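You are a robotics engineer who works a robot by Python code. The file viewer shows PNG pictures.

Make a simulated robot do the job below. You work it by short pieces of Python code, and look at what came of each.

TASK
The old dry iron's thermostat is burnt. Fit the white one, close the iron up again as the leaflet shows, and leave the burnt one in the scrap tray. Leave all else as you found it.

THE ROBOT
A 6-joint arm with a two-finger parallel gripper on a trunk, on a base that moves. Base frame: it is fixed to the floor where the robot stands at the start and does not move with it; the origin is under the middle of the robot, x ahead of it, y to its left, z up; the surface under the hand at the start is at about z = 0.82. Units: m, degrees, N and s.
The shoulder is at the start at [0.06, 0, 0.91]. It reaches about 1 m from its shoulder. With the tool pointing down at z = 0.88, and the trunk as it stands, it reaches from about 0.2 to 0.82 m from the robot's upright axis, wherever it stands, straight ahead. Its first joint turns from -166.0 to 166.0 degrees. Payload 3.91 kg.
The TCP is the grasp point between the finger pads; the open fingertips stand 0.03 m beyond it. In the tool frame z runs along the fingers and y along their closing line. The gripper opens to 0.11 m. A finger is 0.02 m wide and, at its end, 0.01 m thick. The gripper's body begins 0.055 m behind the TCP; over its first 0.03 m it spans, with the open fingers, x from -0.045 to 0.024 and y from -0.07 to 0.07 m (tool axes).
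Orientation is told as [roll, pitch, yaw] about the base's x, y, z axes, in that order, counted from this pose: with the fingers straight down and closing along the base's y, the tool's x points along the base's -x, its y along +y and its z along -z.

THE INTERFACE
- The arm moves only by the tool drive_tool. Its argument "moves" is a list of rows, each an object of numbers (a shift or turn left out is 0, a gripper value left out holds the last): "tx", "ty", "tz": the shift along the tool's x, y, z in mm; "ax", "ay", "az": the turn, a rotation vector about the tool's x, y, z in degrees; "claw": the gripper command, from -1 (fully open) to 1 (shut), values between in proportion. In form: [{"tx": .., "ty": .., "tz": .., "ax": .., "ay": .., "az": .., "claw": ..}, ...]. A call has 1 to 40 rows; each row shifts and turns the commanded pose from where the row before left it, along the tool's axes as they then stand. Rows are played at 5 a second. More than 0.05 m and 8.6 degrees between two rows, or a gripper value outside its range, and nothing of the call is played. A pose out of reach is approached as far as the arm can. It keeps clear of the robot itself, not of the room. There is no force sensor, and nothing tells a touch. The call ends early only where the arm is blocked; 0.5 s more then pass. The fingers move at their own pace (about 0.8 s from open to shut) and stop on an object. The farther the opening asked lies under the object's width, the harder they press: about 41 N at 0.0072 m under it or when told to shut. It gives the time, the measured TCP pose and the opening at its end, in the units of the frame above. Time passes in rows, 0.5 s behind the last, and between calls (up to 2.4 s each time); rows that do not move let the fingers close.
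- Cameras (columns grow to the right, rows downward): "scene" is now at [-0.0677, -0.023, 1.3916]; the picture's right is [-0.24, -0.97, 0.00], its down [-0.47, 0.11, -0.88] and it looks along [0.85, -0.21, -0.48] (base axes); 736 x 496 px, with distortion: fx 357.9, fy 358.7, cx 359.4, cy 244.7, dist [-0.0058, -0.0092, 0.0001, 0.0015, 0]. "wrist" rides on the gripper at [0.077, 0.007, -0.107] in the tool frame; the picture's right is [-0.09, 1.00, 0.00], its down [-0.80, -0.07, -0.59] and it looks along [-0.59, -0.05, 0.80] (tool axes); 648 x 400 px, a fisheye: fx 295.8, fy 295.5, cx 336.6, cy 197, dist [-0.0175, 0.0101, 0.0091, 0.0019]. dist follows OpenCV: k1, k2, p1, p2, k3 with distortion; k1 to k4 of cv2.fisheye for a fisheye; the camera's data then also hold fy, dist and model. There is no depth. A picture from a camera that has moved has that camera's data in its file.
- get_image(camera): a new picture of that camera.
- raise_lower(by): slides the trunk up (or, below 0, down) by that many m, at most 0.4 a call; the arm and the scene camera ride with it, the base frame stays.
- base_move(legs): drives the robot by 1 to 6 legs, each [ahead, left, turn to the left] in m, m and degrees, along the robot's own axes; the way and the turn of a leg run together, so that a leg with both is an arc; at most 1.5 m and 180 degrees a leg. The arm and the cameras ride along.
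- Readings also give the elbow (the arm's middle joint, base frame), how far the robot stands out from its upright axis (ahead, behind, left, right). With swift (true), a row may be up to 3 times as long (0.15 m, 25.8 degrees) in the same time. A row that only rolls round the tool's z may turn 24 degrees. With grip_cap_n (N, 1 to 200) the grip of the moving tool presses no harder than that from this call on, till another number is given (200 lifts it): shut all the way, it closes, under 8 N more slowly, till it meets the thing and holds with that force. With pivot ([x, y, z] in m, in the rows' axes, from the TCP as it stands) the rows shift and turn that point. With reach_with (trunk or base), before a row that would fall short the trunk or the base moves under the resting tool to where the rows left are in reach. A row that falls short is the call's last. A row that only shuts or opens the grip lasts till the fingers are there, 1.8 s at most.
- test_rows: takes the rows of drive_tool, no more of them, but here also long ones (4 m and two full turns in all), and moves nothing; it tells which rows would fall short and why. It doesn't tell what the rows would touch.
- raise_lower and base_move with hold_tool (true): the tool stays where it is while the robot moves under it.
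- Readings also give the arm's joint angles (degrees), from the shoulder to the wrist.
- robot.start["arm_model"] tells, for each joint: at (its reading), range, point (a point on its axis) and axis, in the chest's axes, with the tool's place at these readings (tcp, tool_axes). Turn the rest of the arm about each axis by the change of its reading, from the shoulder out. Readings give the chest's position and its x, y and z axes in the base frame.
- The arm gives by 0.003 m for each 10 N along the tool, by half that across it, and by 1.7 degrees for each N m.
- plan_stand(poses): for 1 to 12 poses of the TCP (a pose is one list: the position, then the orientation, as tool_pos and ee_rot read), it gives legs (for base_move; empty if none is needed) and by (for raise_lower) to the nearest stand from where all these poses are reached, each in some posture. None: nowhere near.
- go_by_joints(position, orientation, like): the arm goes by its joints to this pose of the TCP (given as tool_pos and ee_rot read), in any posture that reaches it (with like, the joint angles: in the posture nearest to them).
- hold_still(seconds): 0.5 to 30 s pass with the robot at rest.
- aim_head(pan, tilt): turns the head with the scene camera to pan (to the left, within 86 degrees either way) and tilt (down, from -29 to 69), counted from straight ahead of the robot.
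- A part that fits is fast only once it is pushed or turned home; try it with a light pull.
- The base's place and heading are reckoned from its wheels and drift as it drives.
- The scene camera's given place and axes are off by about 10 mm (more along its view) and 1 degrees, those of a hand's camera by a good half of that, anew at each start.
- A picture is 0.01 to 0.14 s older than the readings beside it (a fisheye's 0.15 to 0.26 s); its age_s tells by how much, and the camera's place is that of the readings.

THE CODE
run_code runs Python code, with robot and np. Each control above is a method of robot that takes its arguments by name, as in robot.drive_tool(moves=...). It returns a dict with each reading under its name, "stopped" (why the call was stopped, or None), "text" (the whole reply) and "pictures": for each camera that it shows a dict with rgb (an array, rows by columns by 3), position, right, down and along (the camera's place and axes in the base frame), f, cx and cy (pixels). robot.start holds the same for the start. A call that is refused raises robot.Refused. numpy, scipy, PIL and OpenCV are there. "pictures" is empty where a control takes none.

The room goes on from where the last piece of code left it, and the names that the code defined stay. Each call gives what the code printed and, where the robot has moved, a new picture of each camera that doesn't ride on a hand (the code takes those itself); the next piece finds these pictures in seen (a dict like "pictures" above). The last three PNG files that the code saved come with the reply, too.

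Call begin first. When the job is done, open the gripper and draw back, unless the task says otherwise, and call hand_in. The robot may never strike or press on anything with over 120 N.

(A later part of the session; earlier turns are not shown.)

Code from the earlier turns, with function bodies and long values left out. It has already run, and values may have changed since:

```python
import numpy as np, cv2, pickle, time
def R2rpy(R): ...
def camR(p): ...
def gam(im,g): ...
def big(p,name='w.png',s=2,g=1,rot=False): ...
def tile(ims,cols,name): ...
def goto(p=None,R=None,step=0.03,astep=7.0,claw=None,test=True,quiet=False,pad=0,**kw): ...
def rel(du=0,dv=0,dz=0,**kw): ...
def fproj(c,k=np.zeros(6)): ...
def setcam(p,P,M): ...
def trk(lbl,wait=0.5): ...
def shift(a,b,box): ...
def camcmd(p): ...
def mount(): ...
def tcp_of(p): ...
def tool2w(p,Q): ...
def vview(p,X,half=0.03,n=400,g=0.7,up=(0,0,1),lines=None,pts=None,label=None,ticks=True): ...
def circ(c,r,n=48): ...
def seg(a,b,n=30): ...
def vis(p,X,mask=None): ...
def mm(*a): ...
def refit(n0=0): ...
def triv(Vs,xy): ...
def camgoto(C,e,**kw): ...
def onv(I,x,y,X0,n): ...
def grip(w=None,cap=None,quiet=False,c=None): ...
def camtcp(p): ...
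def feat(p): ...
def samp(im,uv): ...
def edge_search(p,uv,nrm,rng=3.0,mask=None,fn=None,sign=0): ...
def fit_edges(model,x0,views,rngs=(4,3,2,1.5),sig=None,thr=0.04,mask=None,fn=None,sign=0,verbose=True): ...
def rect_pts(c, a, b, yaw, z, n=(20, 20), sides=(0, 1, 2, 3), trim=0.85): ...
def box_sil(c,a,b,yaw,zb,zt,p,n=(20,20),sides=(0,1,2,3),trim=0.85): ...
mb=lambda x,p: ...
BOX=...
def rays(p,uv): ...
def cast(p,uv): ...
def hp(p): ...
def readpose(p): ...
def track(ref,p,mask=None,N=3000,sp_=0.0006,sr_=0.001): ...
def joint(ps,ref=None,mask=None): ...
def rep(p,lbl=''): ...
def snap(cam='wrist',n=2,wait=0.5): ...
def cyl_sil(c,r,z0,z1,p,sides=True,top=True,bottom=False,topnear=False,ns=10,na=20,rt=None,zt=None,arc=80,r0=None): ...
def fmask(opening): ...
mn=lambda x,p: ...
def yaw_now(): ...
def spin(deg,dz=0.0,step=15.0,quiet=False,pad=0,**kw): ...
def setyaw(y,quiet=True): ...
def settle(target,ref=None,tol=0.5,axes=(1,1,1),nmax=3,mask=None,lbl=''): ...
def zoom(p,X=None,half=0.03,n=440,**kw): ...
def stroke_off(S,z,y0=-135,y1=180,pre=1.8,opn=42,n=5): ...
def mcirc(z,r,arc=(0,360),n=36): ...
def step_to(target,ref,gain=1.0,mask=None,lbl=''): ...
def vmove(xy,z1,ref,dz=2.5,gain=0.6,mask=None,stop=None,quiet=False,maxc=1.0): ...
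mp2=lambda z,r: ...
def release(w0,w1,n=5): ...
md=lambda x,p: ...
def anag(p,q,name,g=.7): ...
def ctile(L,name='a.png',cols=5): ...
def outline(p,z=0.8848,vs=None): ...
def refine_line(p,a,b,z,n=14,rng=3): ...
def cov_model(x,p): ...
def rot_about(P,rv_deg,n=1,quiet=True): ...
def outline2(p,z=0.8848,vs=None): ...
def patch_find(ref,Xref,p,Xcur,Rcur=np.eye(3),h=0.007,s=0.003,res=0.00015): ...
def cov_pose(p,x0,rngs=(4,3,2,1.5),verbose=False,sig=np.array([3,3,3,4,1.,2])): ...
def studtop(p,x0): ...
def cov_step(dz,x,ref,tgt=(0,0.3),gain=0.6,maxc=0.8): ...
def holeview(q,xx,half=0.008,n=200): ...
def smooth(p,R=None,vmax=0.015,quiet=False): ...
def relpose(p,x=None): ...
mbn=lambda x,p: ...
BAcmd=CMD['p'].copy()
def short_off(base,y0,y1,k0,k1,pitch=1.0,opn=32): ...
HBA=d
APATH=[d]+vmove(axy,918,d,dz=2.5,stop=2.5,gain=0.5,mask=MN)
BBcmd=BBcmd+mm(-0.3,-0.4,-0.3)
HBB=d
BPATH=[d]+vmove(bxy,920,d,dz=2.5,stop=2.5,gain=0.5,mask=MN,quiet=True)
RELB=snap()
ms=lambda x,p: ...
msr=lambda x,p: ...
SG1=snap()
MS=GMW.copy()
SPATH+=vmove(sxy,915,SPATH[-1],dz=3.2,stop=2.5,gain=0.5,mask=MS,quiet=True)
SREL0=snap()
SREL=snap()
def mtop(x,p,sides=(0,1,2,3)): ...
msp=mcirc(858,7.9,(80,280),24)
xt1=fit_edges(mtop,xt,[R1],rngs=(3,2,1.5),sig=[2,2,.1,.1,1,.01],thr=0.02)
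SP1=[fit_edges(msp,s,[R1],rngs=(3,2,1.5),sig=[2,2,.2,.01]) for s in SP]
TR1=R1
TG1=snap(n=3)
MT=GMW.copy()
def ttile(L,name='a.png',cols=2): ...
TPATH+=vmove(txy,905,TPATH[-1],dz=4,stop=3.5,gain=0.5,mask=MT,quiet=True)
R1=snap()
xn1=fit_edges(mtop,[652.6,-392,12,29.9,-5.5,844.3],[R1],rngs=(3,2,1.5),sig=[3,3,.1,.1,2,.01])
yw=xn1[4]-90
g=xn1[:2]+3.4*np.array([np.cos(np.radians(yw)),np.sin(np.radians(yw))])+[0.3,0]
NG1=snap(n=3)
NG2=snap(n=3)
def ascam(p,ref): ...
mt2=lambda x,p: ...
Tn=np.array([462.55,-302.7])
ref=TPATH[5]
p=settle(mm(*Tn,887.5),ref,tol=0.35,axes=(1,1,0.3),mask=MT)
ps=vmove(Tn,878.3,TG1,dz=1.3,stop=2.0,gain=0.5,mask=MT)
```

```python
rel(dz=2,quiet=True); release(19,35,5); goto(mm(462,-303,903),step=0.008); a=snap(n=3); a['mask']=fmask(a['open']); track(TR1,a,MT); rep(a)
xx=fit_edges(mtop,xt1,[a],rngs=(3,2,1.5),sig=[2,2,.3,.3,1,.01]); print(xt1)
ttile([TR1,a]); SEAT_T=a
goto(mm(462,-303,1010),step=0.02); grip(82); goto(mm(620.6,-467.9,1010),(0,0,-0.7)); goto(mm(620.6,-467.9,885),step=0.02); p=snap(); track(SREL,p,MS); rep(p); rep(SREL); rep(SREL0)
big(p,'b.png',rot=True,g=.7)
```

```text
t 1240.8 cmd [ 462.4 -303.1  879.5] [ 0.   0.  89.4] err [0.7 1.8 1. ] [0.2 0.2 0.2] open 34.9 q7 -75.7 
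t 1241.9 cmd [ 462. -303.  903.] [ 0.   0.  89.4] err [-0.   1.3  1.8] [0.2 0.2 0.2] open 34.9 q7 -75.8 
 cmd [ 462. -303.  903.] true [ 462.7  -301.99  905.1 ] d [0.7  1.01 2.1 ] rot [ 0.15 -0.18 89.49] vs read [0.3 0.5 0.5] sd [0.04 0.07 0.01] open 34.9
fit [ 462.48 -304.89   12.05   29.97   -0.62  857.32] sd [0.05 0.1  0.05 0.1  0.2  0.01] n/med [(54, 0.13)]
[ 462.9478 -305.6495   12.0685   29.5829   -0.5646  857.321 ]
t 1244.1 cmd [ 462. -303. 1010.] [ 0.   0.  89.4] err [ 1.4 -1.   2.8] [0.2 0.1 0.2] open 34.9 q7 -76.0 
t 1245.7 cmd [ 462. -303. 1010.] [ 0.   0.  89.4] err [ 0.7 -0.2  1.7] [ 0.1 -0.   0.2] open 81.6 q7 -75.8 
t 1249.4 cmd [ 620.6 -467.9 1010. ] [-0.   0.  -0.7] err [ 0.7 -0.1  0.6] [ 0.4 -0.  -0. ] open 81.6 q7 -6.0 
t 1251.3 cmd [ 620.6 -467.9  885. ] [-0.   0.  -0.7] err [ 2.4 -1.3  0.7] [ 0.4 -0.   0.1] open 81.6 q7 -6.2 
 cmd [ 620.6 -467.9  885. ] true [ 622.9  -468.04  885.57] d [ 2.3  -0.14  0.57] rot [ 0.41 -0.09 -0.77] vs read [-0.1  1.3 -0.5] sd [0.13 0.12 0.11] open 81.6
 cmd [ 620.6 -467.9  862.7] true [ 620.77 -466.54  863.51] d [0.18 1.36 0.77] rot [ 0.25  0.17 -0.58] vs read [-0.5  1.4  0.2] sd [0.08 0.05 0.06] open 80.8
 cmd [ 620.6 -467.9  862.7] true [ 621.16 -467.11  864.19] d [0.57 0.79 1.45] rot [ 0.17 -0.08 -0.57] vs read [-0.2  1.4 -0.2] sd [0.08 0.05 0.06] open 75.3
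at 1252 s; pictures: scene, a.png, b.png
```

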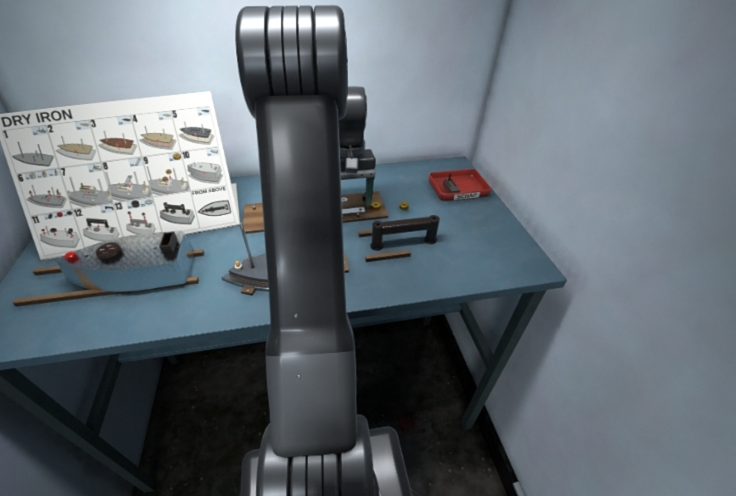

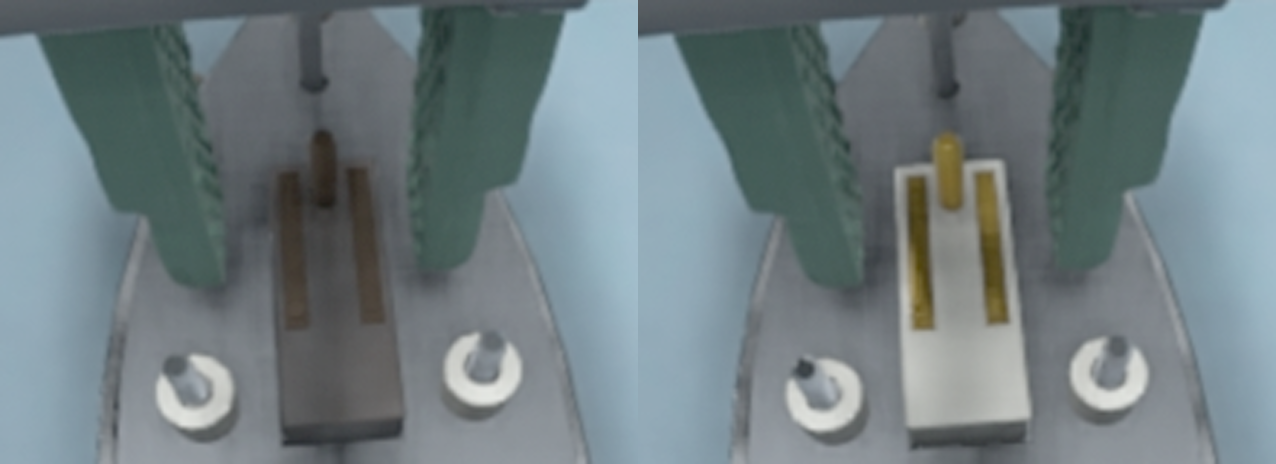

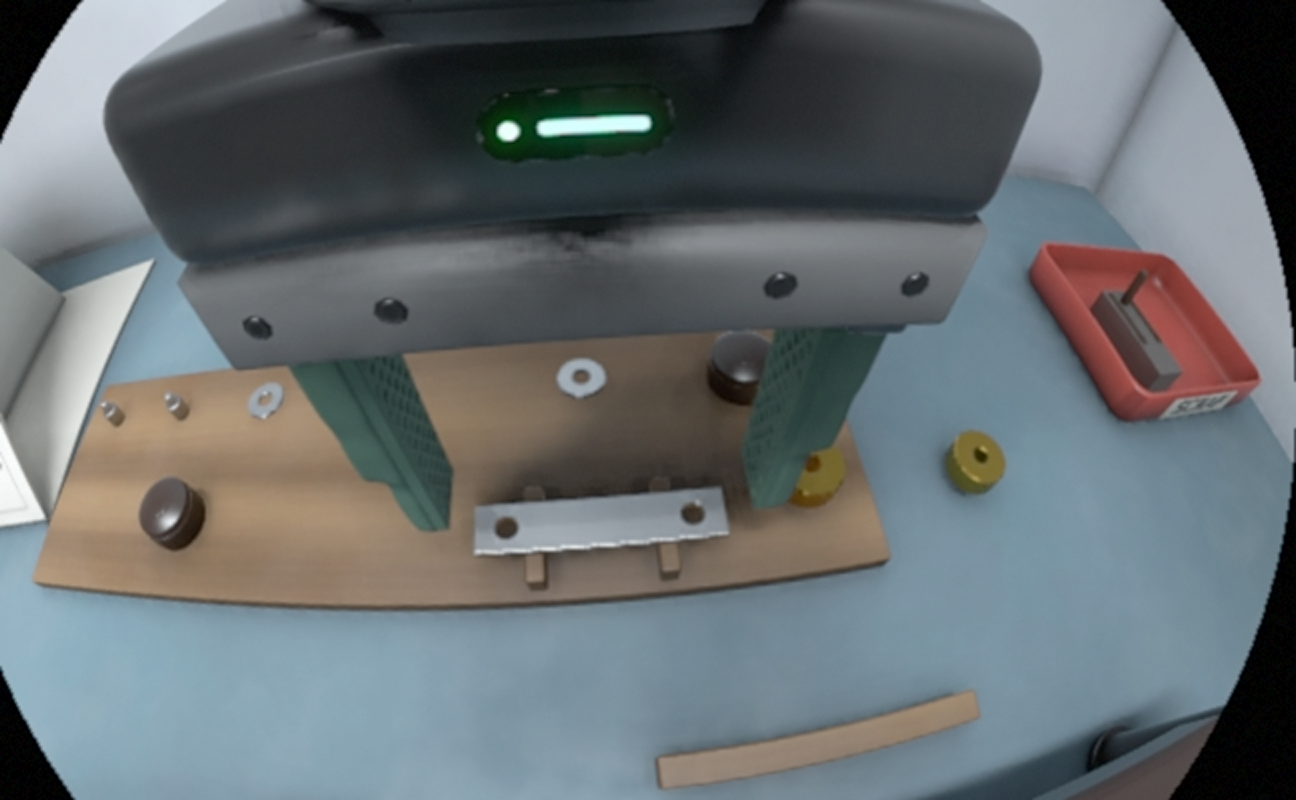

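```python
tgt=tcp_of(SREL0)[0]
p=step_to(tgt+mm(0,0,10),SREL,mask=MS); p=step_to(tgt+mm(0,0,2),SREL,mask=MS,gain=0.9); p=settle(tgt,SREL,tol=0.35,mask=MS)
grip(70); SG2=snap(n=3); track(SREL,SG2,MS); rep(SG2)
rel(dz=20,step=0.005); SG3=snap(n=3)
def stile(L,name='a.png',cols=2): tile([cv2.resize(gam(q['rgb'],.7)[::-1,::-1][170:330,190:410].copy(),None,fx=2.9,fy=2.9,interpolation=cv2.INTER_CUBIC) for q in L],cols,name)
mh=mcirc(860.5,3.5,(0,360),20)
for q in (SREL0,SG2,SG3,SPATH[-1],SPATH[-2]):
    qq=ascam(q,SG1); a=fit_edges(mh,[490.7,-327.8,3.5],[qq],rngs=(3,2,1.5),sig=[2,2,.3],verbose=False,thr=0.02); b=fit_edges(mh,[434.7,-327.4,3.5],[qq],rngs=(3,2,1.5),sig=[2,2,.3],verbose=False,thr=0.02); print(q['id'],a,b,(a+b)/2)
stile([SREL0,SG3,SPATH[-1],SPATH[-3]])
```

```text
cmd [ 618.9 -467.   873.6] true [ 618.52 -466.63  873.93] d [-0.34  0.34  0.3 ] rot [ 0.39 -0.04 -0.79] vs read [ 0.3  1.9 -0.8] sd [0.11 0.09 0.09] open 81.6
 cmd [ 621.2 -467.4  866.7] true [ 621.08 -466.28  867.19] d [-0.16  1.12  0.53] rot [ 0.35 -0.05 -0.8 ] vs read [-0.9  0.4 -0.3] sd [0.08 0.05 0.06] open 81.6
 cmd [ 620.4 -468.2  863.4] true [ 620.69 -466.54  863.93] d [0.34 1.65 0.49] rot [ 0.34 -0.01 -0.81] vs read [ 0.5  0.8 -0.6] sd [0.08 0.05 0.06] open 81.6
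t 1258.9 cmd [ 620.4 -468.2  863.4] [-0.   0.  -0.7] err [-0.1  1.2  0.1] [-0.2  0.  -0.1] open 75.6 q7 -5.7 
 cmd [ 620.4 -468.2  863.4] true [ 620.45 -466.87  863.95] d [0.1  1.33 0.51] rot [ 0.04  0.14 -0.81] vs read [-0.4  1.6 -0.3] sd [0.07 0.05 0.05] open 75.6
t 1260.5 cmd [ 620.4 -468.2  883.4] [-0.   0.  -0.7] err [1.4 1.2 0.3] [ 0. -0. -0.] open 75.6 q7 -5.8 
519 [ 490.8589 -327.0082    3.541 ] [ 434.426  -326.3525    3.6383] [ 462.6424 -326.6804    3.5896]
590 [ 490.9063 -326.1196    3.5507] [ 434.2836 -325.4454    3.6355] [ 462.5949 -325.7825    3.5931]
591 [ 490.86   -326.0984    3.5725] [ 434.2672 -325.5149    3.6952] [ 462.5636 -325.8066    3.6338]
512 [ 490.5191 -327.2825    3.9436] [ 434.2878 -326.4818    3.9977] [ 462.4035 -326.8822    3.9707]
511 [ 490.5482 -327.3088    3.9166] [ 434.2924 -326.4961    3.9958] [ 462.4203 -326.9025    3.9562]
at 1261 s; pictures: scene, a.png
```

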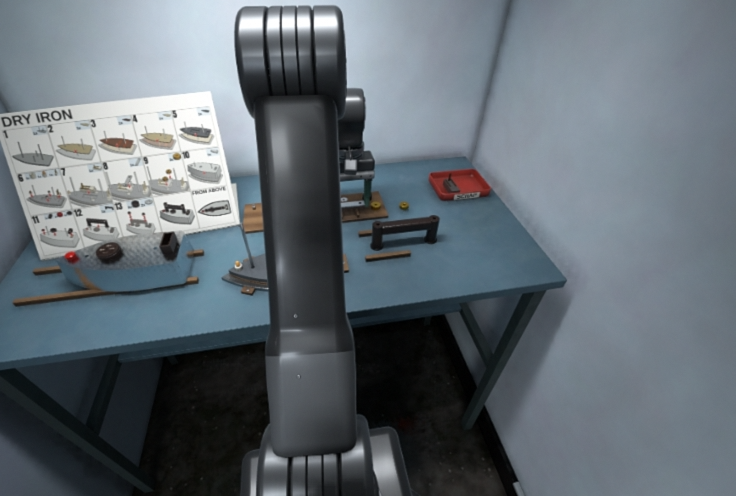

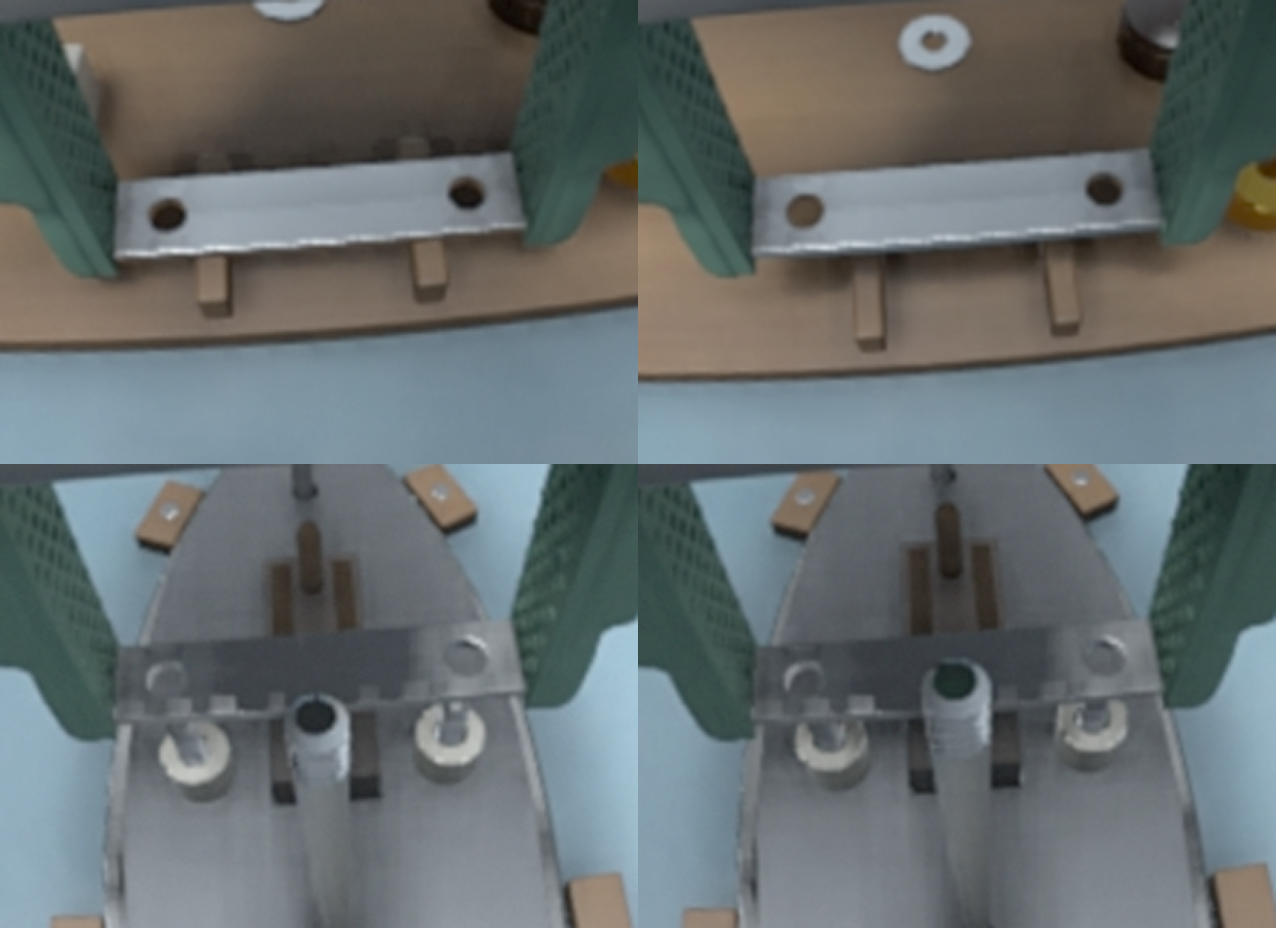

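```python
goto(mm(620,-468,1012),step=0.02); goto(mm(462,-328.5,1012),(0,0,89.3)); goto(mm(462,-328.5,913),step=0.015); p=snap(n=3); track(SPATH[-1],p,MS); rep(p); rep(SPATH[-1])
mspn=mcirc(858.5,7.6,(-100,100),24)
for q in (SPATH[-1],p):
    r_=[fit_edges(mcirc(858.3,7.6,(-85,85),24),[s[0],s[1],7.6],[q],rngs=(2,1.5),sig=[2,2,.05],mask=fmask(q['open']),verbose=False,fn=lambda v:v.mean(-1)) for s in SP1]; print(r_,(r_[0]+r_[1])/2)
stile([SPATH[-1],p])
```

```text
t 1262.9 cmd [ 620. -468. 1012.] [-0.   0.  -0.7] err [ 1.4 -2.3  0.9] [ 0.   0.1 -0.1] open 75.6 q7 -6.0 
t 1265.9 cmd [ 462.  -328.5 1012. ] [ 0.   0.  89.3] err [-0.4  1.4  2.3] [0.1 0.1 0. ] open 75.6 q7 -78.9 
t 1267.8 cmd [ 462.  -328.5  913. ] [ 0.   0.  89.3] err [ 0.8 -1.   1.5] [ 0.1 -0.  -0.2] open 75.6 q7 -78.9 
 cmd [ 462.  -328.5  913. ] true [ 463.09 -328.12  914.4 ] d [1.09 0.38 1.4 ] rot [-0.05 -0.13 88.97] vs read [-0.4 -0.3  0.1] sd [0.05 0.08 0.01] open 75.6
 cmd [ 461.2 -326.8  915.2] true [ 462.29 -326.73  915.27] d [1.06 0.03 0.09] rot [-0.13 -0.11 89.19] vs read [-0.1  0.1 -0.2] sd [0.07 0.12 0.02] open 75.3
[array([ 490.731 , -328.1951,    7.5942]), array([ 434.8869, -327.4392,    7.597 ])] [ 462.809  -327.8171    7.5956]
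[array([ 490.6437, -327.9827,    7.6009]), array([ 434.9501, -327.3688,    7.608 ])] [ 462.7969 -327.6758    7.6045]
at 1268 s; pictures: scene, a.png
```

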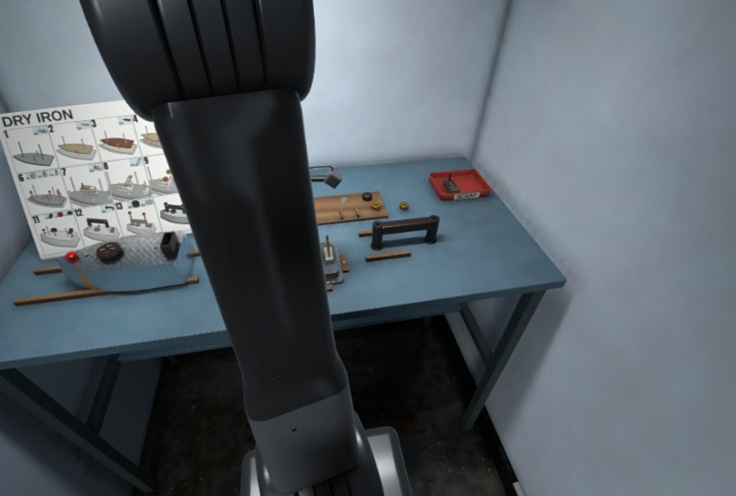

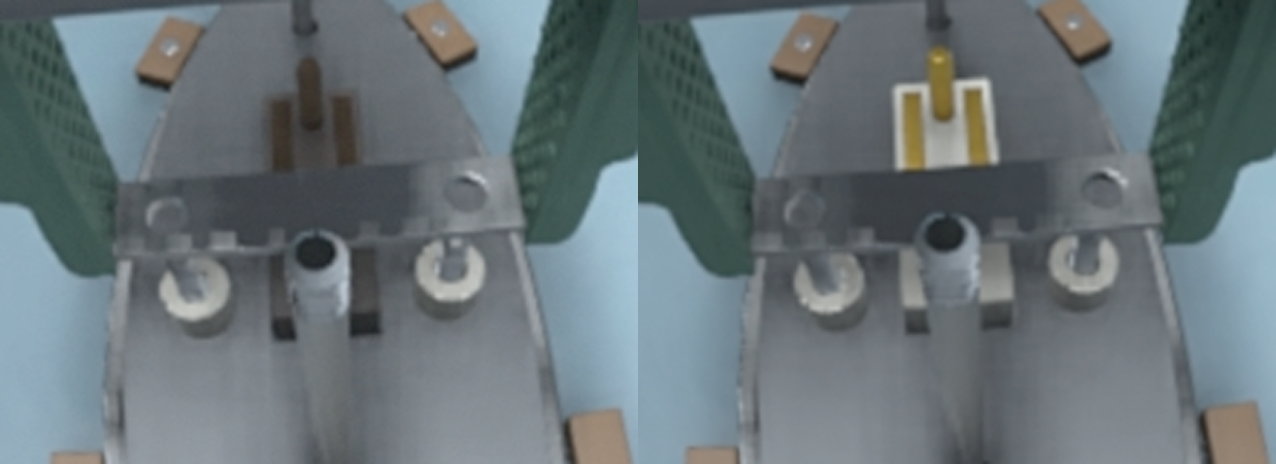

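```python
Sn=np.array([462.45,-328.3]); ref=SPATH[8]
goto(None,(0,0,89.52),quiet=True); p=snap(n=1); track(SPATH[-1],p,MS)
p=step_to(mm(*Sn,905),ref,mask=MS); p=settle(mm(*Sn,904),ref,tol=0.35,axes=(1,1,0.3),mask=MS)
ps=vmove(Sn,896,ref,dz=1.4,stop=1.7,gain=0.5,mask=MS)
stile([ps[0],ps[2],ps[-2],ps[-1]])
```

```text
cmd [ 462.5 -327.9  903.3] true [ 462.59 -327.02  904.76] d [0.1  0.85 1.45] rot [ 0.06 -0.15 89.49] vs read [ 0.4 -1.5  1.1] sd [0.05 0.08 0.01] open 75.6
 cmd [ 461.6 -328.4  902.8] true [ 462.3  -328.61  904.88] d [ 0.68 -0.16  2.11] rot [ 0.05 -0.12 89.47] vs read [0.2 0.8 1.1] sd [0.05 0.08 0.01] open 75.6
cmd z 901.5 true [ 462.02 -328.34  903.35] d [ 0.3 -0.   1.9] lag -0.3 rot [ 0.1 -0.1 89.5] open 75.6
cmd z 900.2 true [ 462.39 -327.98  902.28] d [0.5 0.3 2.1] lag -0.1 rot [ 0.1 -0.2 89.5] open 75.6
cmd z 899.0 true [ 462.75 -328.91  900.72] d [ 0.8 -0.5  1.8] lag -0.4 rot [ 0.1 -0.1 89.5] open 75.6
cmd z 897.7 true [ 462.44 -328.59  899.16] d [ 0.6 -0.5  1.5] lag -0.6 rot [ 0.1 -0.1 89.5] open 75.6
cmd z 896.4 true [ 462.95 -328.47  896.85] d [ 1.2 -0.5  0.4] lag -1.7 rot [ 0.1 -0.2 89.5] open 75.6
cmd z 895.2 true [ 462.83 -328.92  895.71] d [ 1.3 -1.   0.6] lag -1.6 rot [ 0.1 -0.1 89.5] open 75.6
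cmd z 893.9 true [ 462.48 -328.56  894.18] d [ 1.1 -1.   0.3] lag -1.8 rot [ 0.1 -0.2 89.5] open 75.6
at 1282 s; pictures: scene, a.png
```

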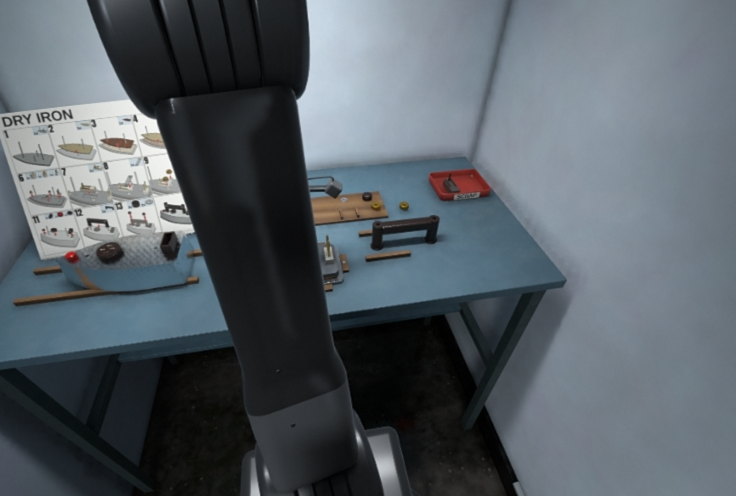

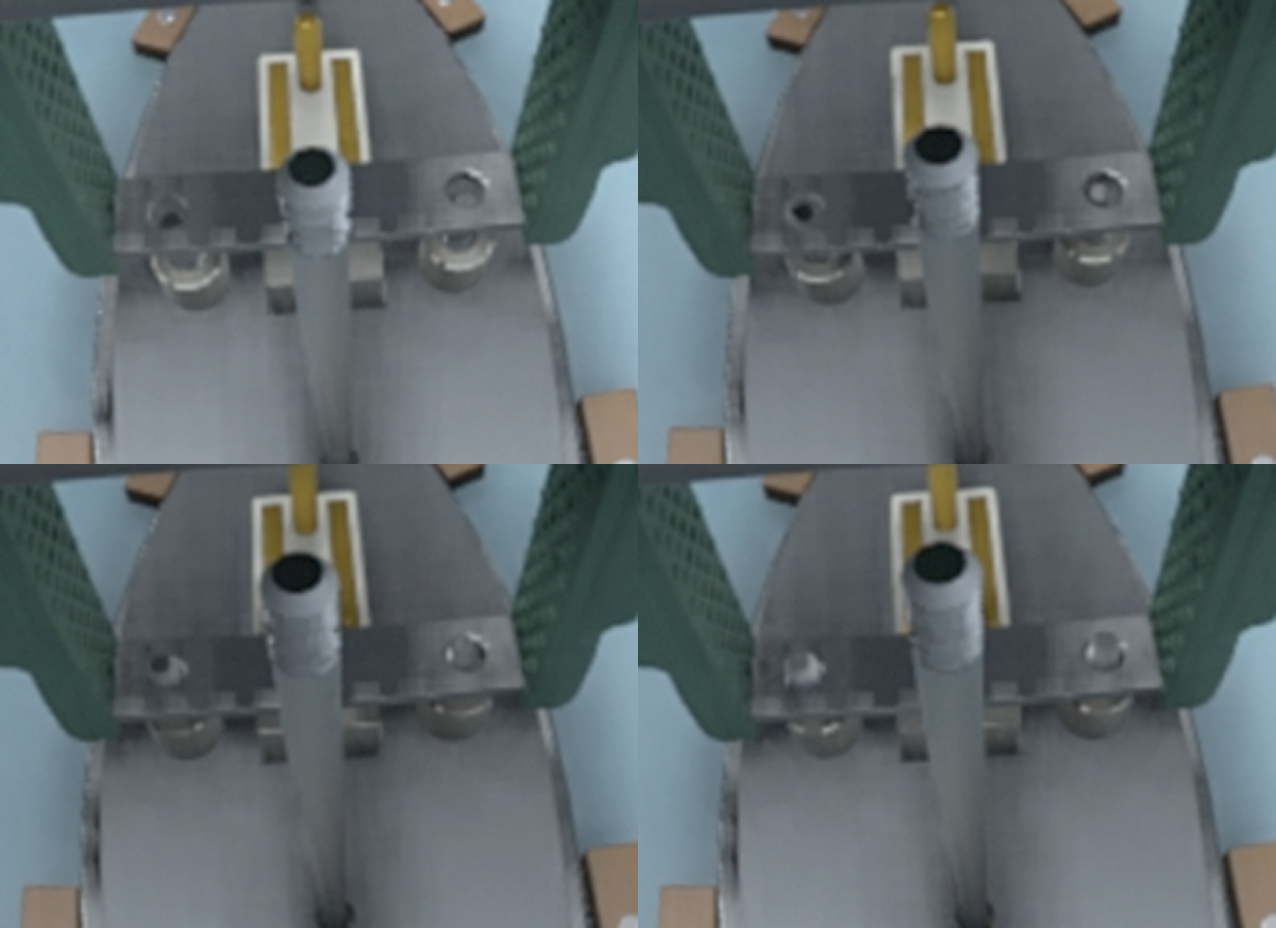

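```python
ps=vmove(Sn,883.5,SG1,dz=1.5,stop=1.7,gain=0.5,mask=MS)
rel(dz=1.2,quiet=True); release(72,86,5); goto(mm(462,-327.5,910),step=0.008); a=snap(n=3); track(SPATH[-2],a,MS); rep(a)
stile([SG1,ps[-1],a])
```

```text
cmd z 892.6 true [ 463.17 -328.58  893.74] d [ 1.8 -1.1  1.2] lag 0.9 rot [ 0.1 -0.2 89.5] open 75.6
cmd z 891.2 true [ 462.29 -328.96  892.1 ] d [ 1.3 -1.6  0.9] lag 0.6 rot [ 0.1 -0.2 89.5] open 75.6
cmd z 889.9 true [ 461.79 -328.43  891.25] d [ 0.7 -1.4  1.4] lag 1.1 rot [ 0.1 -0.2 89.5] open 75.6
cmd z 888.5 true [ 462.44 -328.25  889.68] d [ 1.  -1.3  1.1] lag 0.8 rot [ 0.2 -0.2 89.5] open 75.6
cmd z 887.2 true [ 462.75 -327.91  888.48] d [ 1.3 -1.   1.3] lag 1.0 rot [ 0.2 -0.2 89.5] open 75.6
cmd z 885.9 true [ 462.5  -327.91  886.92] d [ 1.2 -0.8  1. ] lag 0.7 rot [ 0.2 -0.2 89.5] open 75.6
cmd z 884.5 true [ 462.94 -328.58  886.54] d [ 1.7 -1.2  2. ] lag 1.7 rot [ 0.1 -0.2 89.5] open 75.6
lag: stop
t 1292.0 cmd [ 461.2 -327.3  885.7] [ 0.   0.  89.5] err [ 2.2 -1.3  1. ] [0.1 0.2 0.1] open 86.4 q7 -79.4 
t 1293.1 cmd [ 462.  -327.5  910. ] [ 0.   0.  89.5] err [ 0.2 -0.2  0.6] [0.1 0.2 0.1] open 86.4 q7 -79.4 
 cmd [ 462.  -327.5  910. ] true [ 461.94 -328.05  911.85] d [-0.06 -0.55  1.85] rot [ 0.21 -0.09 89.5 ] vs read [0.  0.3 1. ] sd [0.05 0.07 0.01] open 86.4
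at 1294 s; pictures: scene, a.png
```

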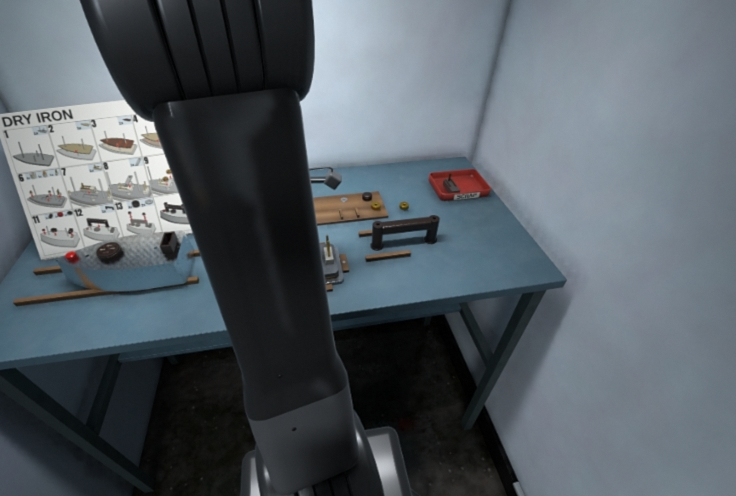

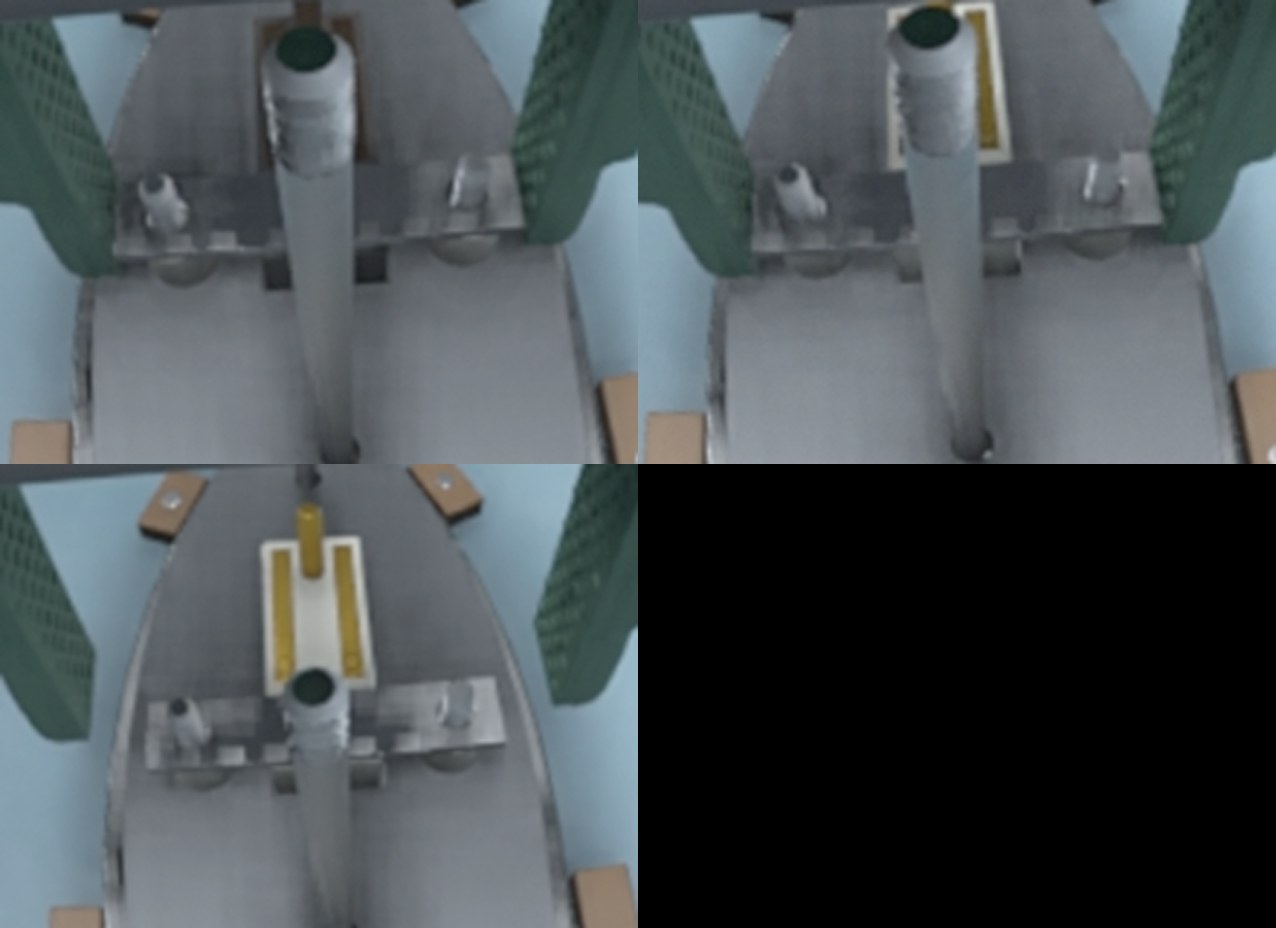

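```python
import inspect
goto(mm(462,-327.5,1015),step=0.015)
print(BAcmd,BBcmd)
for nm in ['RELA','RELB','HBA','HBB']:
    p=globals()[nm]; print(nm,np.round(tcp_of(p)[0]*1000,2),np.round(R2rpy(tcp_of(p)[1]),2),p['open'],[k for k in p.keys()])
for nm in ['APATH','BPATH']:
    for p in globals()[nm]:
        print(nm,np.round(tcp_of(p)[0]*1000,2),np.round(R2rpy(tcp_of(p)[1]),2),p['open'])
print(BOX.keys())
```

```text
t 1295.4 cmd [ 462.  -327.5 1015. ] [ 0.   0.  89.5] err [-0.3  0.2  0.3] [0.1 0.2 0.1] open 86.4 q7 -79.3 
[ 0.4898 -0.3284  0.8972] [ 0.4336 -0.3279  0.8981]
RELA [ 631.42 -538.25  887.88] [-0.17 -0.18 90.21] 0.0361 ['position', 'right', 'down', 'along', 'f', 'cx', 'cy', 'fy', 'dist', 'model', 'age_s', 'rgb', 'pos0', 'M0', 'tp', 'tR', 'open', 'cam', 'id', 'cp', 'cR', 'r', 'mask']
RELB [ 632.67 -611.76  880.8 ] [-0.27 -0.35 90.13] 0.0359 ['position', 'right', 'down', 'along', 'f', 'cx', 'cy', 'fy', 'dist', 'model', 'age_s', 'rgb', 'pos0', 'M0', 'tp', 'tR', 'open', 'cam', 'id', 'cp', 'cR', 'r', 'mask']
HBA [ 490.42 -329.28  903.44] [  0.06  -0.06 103.87] 0.0222 ['position', 'right', 'down', 'along', 'f', 'cx', 'cy', 'fy', 'dist', 'model', 'age_s', 'rgb', 'pos0', 'M0', 'tp', 'tR', 'open', 'cam', 'id', 'cp', 'cR', 'r', 'mask', 'hp', 'dx', 'sd', 'npts']
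HBB [ 434.7  -328.82  905.79] [ -0.13  -0.03 171.69] 0.0221 ['position', 'right', 'down', 'along', 'f', 'cx', 'cy', 'fy', 'dist', 'model', 'age_s', 'rgb', 'pos0', 'M0', 'tp', 'tR', 'open', 'cam', 'id', 'cp', 'cR', 'r', 'mask', 'hp', 'dx', 'sd', 'npts']
APATH [ 490.42 -329.28  903.44] [  0.06  -0.06 103.87] 0.0222
APATH [ 490.27 -329.05  904.95] [ -0.02  -0.03 103.89] 0.0222
APATH [ 490.34 -329.66  907.62] [  0.07  -0.16 103.86] 0.0222
APATH [ 490.16 -329.42  911.13] [ -0.05  -0.01 103.85] 0.0222
APATH [ 489.63 -329.98  913.33] [ -0.04  -0.01 103.85] 0.0222
APATH [ 490.59 -328.76  915.69] [ -0.04  -0.   103.84] 0.0222
APATH [ 491.54 -329.6   917.74] [ -0.06   0.01 103.82] 0.0222
APATH [ 491.82 -328.74  930.19] [ -0.09   0.01 103.81] 0.0222
BPATH [ 434.7  -328.82  905.79] [ -0.13  -0.03 171.69] 0.0221
BPATH [ 434.73 -328.5   908.28] [ -0.13  -0.03 171.7 ] 0.0221
BPATH [ 434.62 -329.08  909.63] [ -0.19  -0.01 171.7 ] 0.0221
BPATH [ 434.13 -328.77  912.18] [ -0.14  -0.12 171.69] 0.0221
BPATH [ 435.02 -328.65  914.46] [ -0.15  -0.1  171.69] 0.0221
BPATH [ 435.21 -328.39  917.72] [ -0.13  -0.1  171.69] 0.0221
BPATH [ 434.43 -329.07  919.35] [ -0.14  -0.08 171.69] 0.0221
dict_keys(['board', 'r1', 'r2', 'r3', 'r4', 'iron', 'handle', 'tray', 'thermo', 'nut1', 'nut2', 'stud1', 'stud2', 'cover', 'bnA', 'bnB', 'strap'])
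at 1295 s; pictures: scene
```

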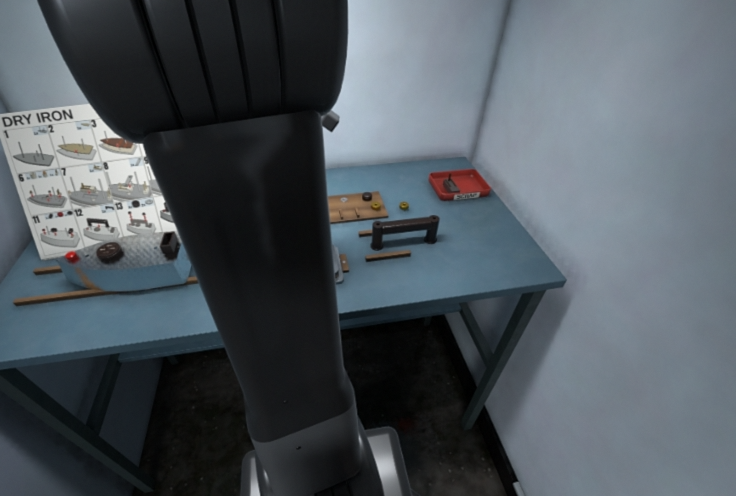

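```python
goto(mm(631.6,-611.5,1015),(0,0,90),claw=1-2*36/110)
goto(mm(631.6,-611.5,900))
p=snap(); track(RELB,p); rep(p,'over B')
big(p,'w.png',rot=True,g=.7); big(RELB,'w2.png',rot=True,g=.7); big(HBB,'w3.png',rot=True,g=.7)
```

```text
t 1299.0 cmd [ 631.6 -611.5 1015. ] [ 0.  0. 90.] err [-1.4 -0.5  1.6] [ 0.2  0.  -0. ] open 35.8 q7 -109.8 
t 1300.2 cmd [ 631.6 -611.5  900. ] [ 0.  0. 90.] err [ 2.2 -1.6 -0.1] [ 0.2  0.  -0. ] open 35.8 q7 -110.0 
over B cmd [ 631.6 -611.5  900. ] true [ 633.3  -614.34  899.74] d [ 1.7  -2.84 -0.26] rot [ 0.05 -0.41 90.17] vs read [ 0.9 -0.7 -0.6] sd [0.18 0.16 0.08] open 35.8
at 1301 s; pictures: scene, w.png, w2.png, w3.png
```

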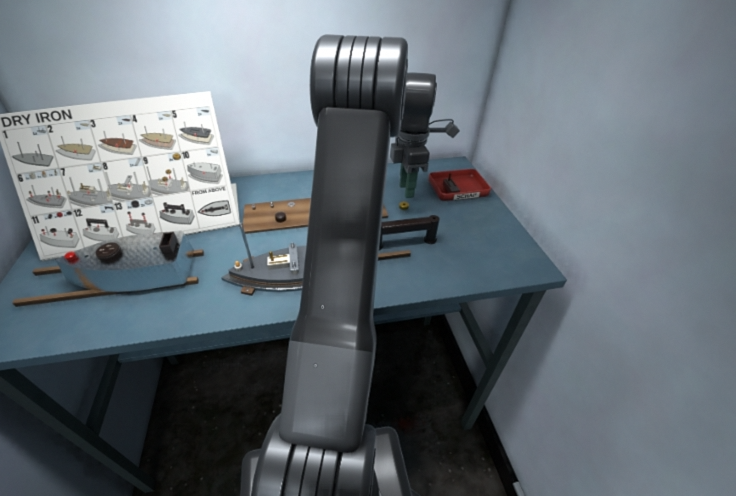

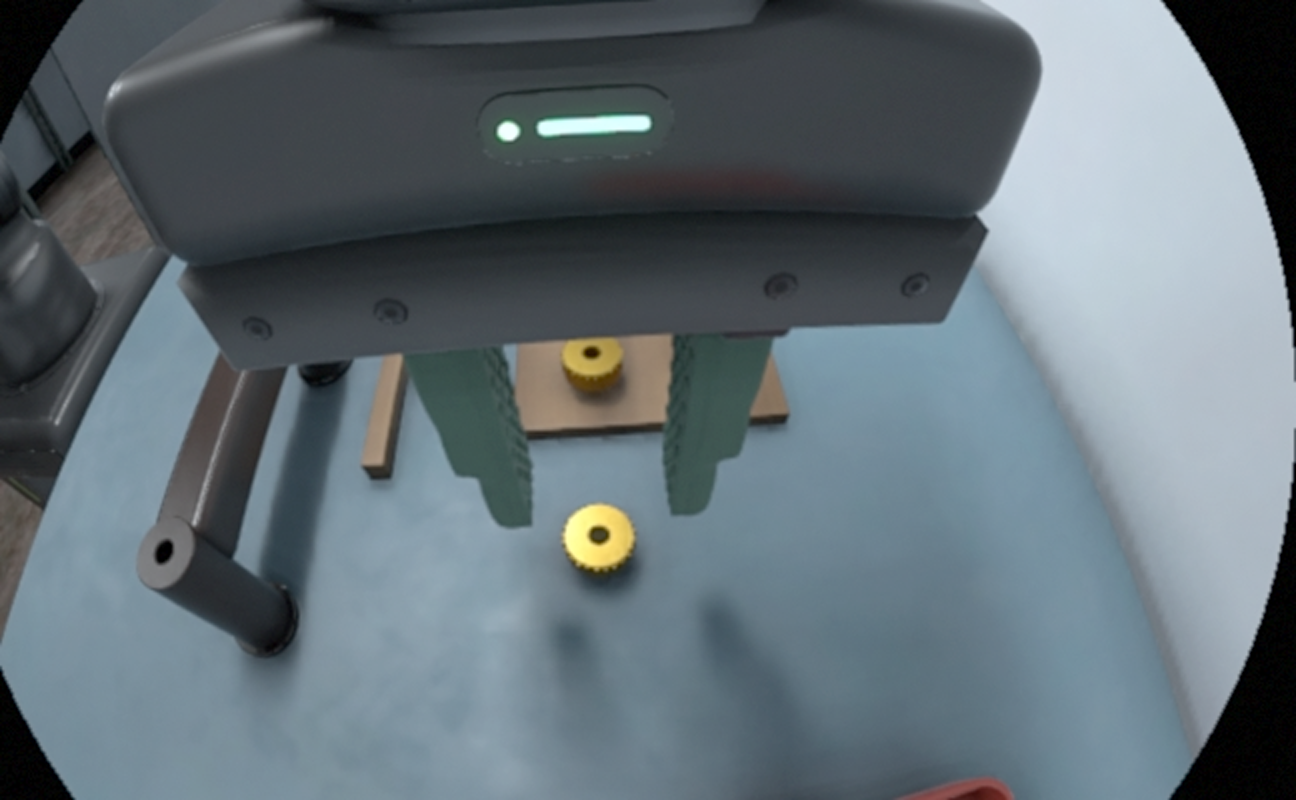

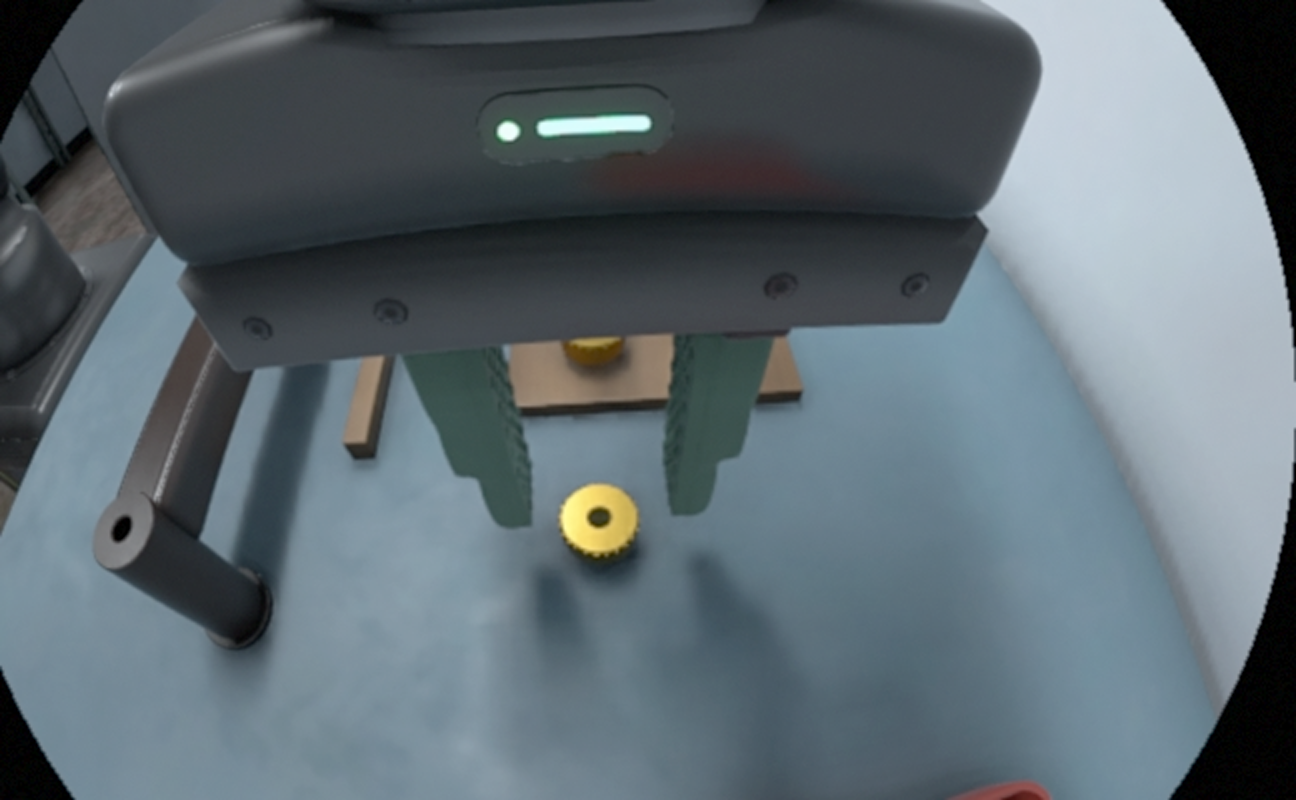

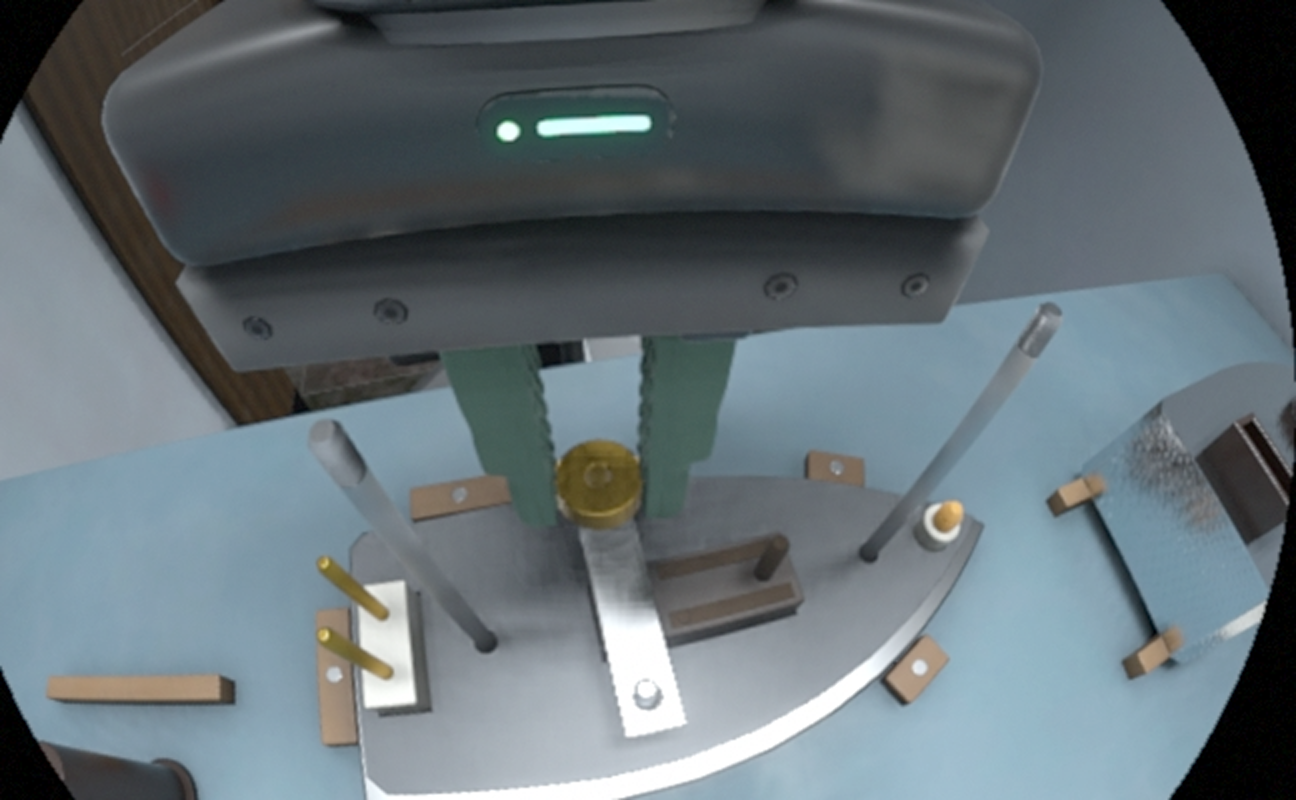

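```python
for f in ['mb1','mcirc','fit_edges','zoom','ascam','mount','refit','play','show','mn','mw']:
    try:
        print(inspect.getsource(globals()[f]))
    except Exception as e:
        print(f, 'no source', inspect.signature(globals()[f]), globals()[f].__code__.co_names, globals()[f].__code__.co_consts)
print(mount())
print(BOX)
```

```text
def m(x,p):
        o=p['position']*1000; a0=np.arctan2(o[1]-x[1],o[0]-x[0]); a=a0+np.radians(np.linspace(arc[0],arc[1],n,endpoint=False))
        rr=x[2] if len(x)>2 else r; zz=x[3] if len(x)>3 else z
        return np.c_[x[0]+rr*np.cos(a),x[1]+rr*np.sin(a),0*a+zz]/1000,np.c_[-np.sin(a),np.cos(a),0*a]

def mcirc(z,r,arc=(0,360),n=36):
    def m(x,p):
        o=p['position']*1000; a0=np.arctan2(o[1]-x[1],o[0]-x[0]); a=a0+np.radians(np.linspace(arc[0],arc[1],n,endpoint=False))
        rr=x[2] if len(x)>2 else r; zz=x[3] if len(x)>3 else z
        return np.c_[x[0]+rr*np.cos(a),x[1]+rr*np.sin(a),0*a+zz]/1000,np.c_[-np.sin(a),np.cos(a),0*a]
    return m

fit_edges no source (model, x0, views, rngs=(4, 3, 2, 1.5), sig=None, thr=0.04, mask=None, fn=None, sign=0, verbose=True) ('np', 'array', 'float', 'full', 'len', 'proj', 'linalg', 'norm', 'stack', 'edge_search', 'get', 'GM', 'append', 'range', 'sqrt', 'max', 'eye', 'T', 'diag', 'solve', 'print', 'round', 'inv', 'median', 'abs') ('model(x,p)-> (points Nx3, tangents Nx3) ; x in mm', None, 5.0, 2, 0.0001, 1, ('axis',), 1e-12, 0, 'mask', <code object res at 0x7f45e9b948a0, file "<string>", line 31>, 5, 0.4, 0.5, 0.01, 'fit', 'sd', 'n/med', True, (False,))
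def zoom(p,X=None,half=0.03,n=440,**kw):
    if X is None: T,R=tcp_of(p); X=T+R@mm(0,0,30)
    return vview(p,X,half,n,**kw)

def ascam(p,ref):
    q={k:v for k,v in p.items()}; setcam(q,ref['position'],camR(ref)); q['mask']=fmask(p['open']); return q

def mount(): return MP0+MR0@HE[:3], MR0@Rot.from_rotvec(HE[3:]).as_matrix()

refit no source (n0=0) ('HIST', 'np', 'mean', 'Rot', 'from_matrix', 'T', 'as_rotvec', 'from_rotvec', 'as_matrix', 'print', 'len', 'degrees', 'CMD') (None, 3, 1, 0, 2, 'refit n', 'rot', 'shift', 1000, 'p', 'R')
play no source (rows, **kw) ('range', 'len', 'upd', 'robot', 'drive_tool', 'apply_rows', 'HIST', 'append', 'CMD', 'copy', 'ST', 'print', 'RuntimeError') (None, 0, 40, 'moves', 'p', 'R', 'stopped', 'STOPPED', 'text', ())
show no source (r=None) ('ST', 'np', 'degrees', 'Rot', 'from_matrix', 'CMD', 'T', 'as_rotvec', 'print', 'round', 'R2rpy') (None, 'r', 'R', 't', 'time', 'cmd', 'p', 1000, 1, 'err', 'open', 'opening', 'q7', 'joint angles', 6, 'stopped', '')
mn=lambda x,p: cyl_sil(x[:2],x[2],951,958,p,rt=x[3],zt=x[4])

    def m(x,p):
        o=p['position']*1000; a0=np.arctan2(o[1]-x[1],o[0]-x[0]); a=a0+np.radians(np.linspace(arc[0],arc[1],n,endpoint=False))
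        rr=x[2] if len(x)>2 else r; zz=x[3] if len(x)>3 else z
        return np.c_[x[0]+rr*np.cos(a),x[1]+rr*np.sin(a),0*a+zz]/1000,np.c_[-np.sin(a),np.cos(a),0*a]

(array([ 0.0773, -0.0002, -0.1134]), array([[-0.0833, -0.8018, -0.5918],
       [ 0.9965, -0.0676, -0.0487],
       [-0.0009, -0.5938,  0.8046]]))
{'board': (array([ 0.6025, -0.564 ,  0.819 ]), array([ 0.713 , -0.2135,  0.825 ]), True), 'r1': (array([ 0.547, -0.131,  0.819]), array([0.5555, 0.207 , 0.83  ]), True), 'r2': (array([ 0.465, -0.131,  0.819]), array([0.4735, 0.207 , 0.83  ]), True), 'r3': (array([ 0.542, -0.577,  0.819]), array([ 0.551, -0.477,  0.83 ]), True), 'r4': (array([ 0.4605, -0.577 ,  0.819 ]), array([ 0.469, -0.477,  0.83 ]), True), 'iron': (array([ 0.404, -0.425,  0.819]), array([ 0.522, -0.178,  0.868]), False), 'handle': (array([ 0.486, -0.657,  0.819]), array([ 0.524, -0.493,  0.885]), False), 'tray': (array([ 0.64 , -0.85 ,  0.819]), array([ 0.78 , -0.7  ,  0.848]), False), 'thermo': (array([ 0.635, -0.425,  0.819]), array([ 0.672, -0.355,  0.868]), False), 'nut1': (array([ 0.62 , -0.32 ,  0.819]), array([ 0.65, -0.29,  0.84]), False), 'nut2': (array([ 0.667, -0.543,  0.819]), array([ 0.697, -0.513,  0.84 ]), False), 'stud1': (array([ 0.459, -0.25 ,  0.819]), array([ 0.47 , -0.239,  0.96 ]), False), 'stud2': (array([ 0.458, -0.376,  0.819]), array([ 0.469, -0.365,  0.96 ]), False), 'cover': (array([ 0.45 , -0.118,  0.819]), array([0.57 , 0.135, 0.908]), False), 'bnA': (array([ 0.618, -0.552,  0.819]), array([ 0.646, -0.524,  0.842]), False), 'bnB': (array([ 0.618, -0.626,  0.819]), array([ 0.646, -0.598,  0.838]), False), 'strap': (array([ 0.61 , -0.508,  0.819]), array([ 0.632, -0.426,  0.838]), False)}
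at 1301 s; pictures: none, as the robot has not moved
```

```python
P0=p
goto(mm(631.2,-609.5,878),quiet=True); P1=snap(); track(RELB,P1); rep(P1)
x=fit_edges(mcirc(834,11.5,arc=(70,290)),[632,-611.5,11.5,834],[P0,P1,RELB],sig=[5,5,1,3])
xb=fit_edges(mcirc(834,3.5),[x[0],x[1],3.5,x[3]],[P0,P1,RELB],rngs=(2,1.5,1),sig=[2,2,1,0.1])
# in hand earlier
for q in [HBB,BPATH[-1],HBA,APATH[-1]]:
    T,R=tcp_of(q); T=T*1000
    y=fit_edges(mcirc(0,11.5,arc=(120,240)),[T[0],T[1],11.5,T[2]-24],[q],sig=[3,3,.01,.01],verbose=False)
    print(np.round(R.T@(np.r_[y[:2],y[3]]-T),2))
tile([zoom(P1,mm(x[0],x[1],x[3]),half=.02),zoom(HBB,half=.02),zoom(BPATH[-1],half=.02),zoom(APATH[-1],half=.02)],2,'c.png')
```

```text
cmd [ 631.2 -609.5  878. ] true [ 631.33 -611.91  877.81] d [ 0.13 -2.41 -0.19] rot [ 0.16 -0.24 90.04] vs read [1.9 0.5 0.1] sd [0.12 0.12 0.07] open 35.8
fit [ 632.44 -611.7    11.37  833.89] sd [0.16 2.01 0.41 2.88] n/med [(5, 0.02), 0, 0]
fit [ 632.41 -611.79    3.46  833.89] sd [0.16 0.44 0.35 0.1 ] n/med [(14, 0.05), 0, 0]
[ 0.01  0.06 24.  ]
[ 0.03  0.06 24.  ]
[ 0.02 -0.02 24.  ]
[-0.01  0.04 24.  ]
at 1302 s; pictures: scene, c.png
```

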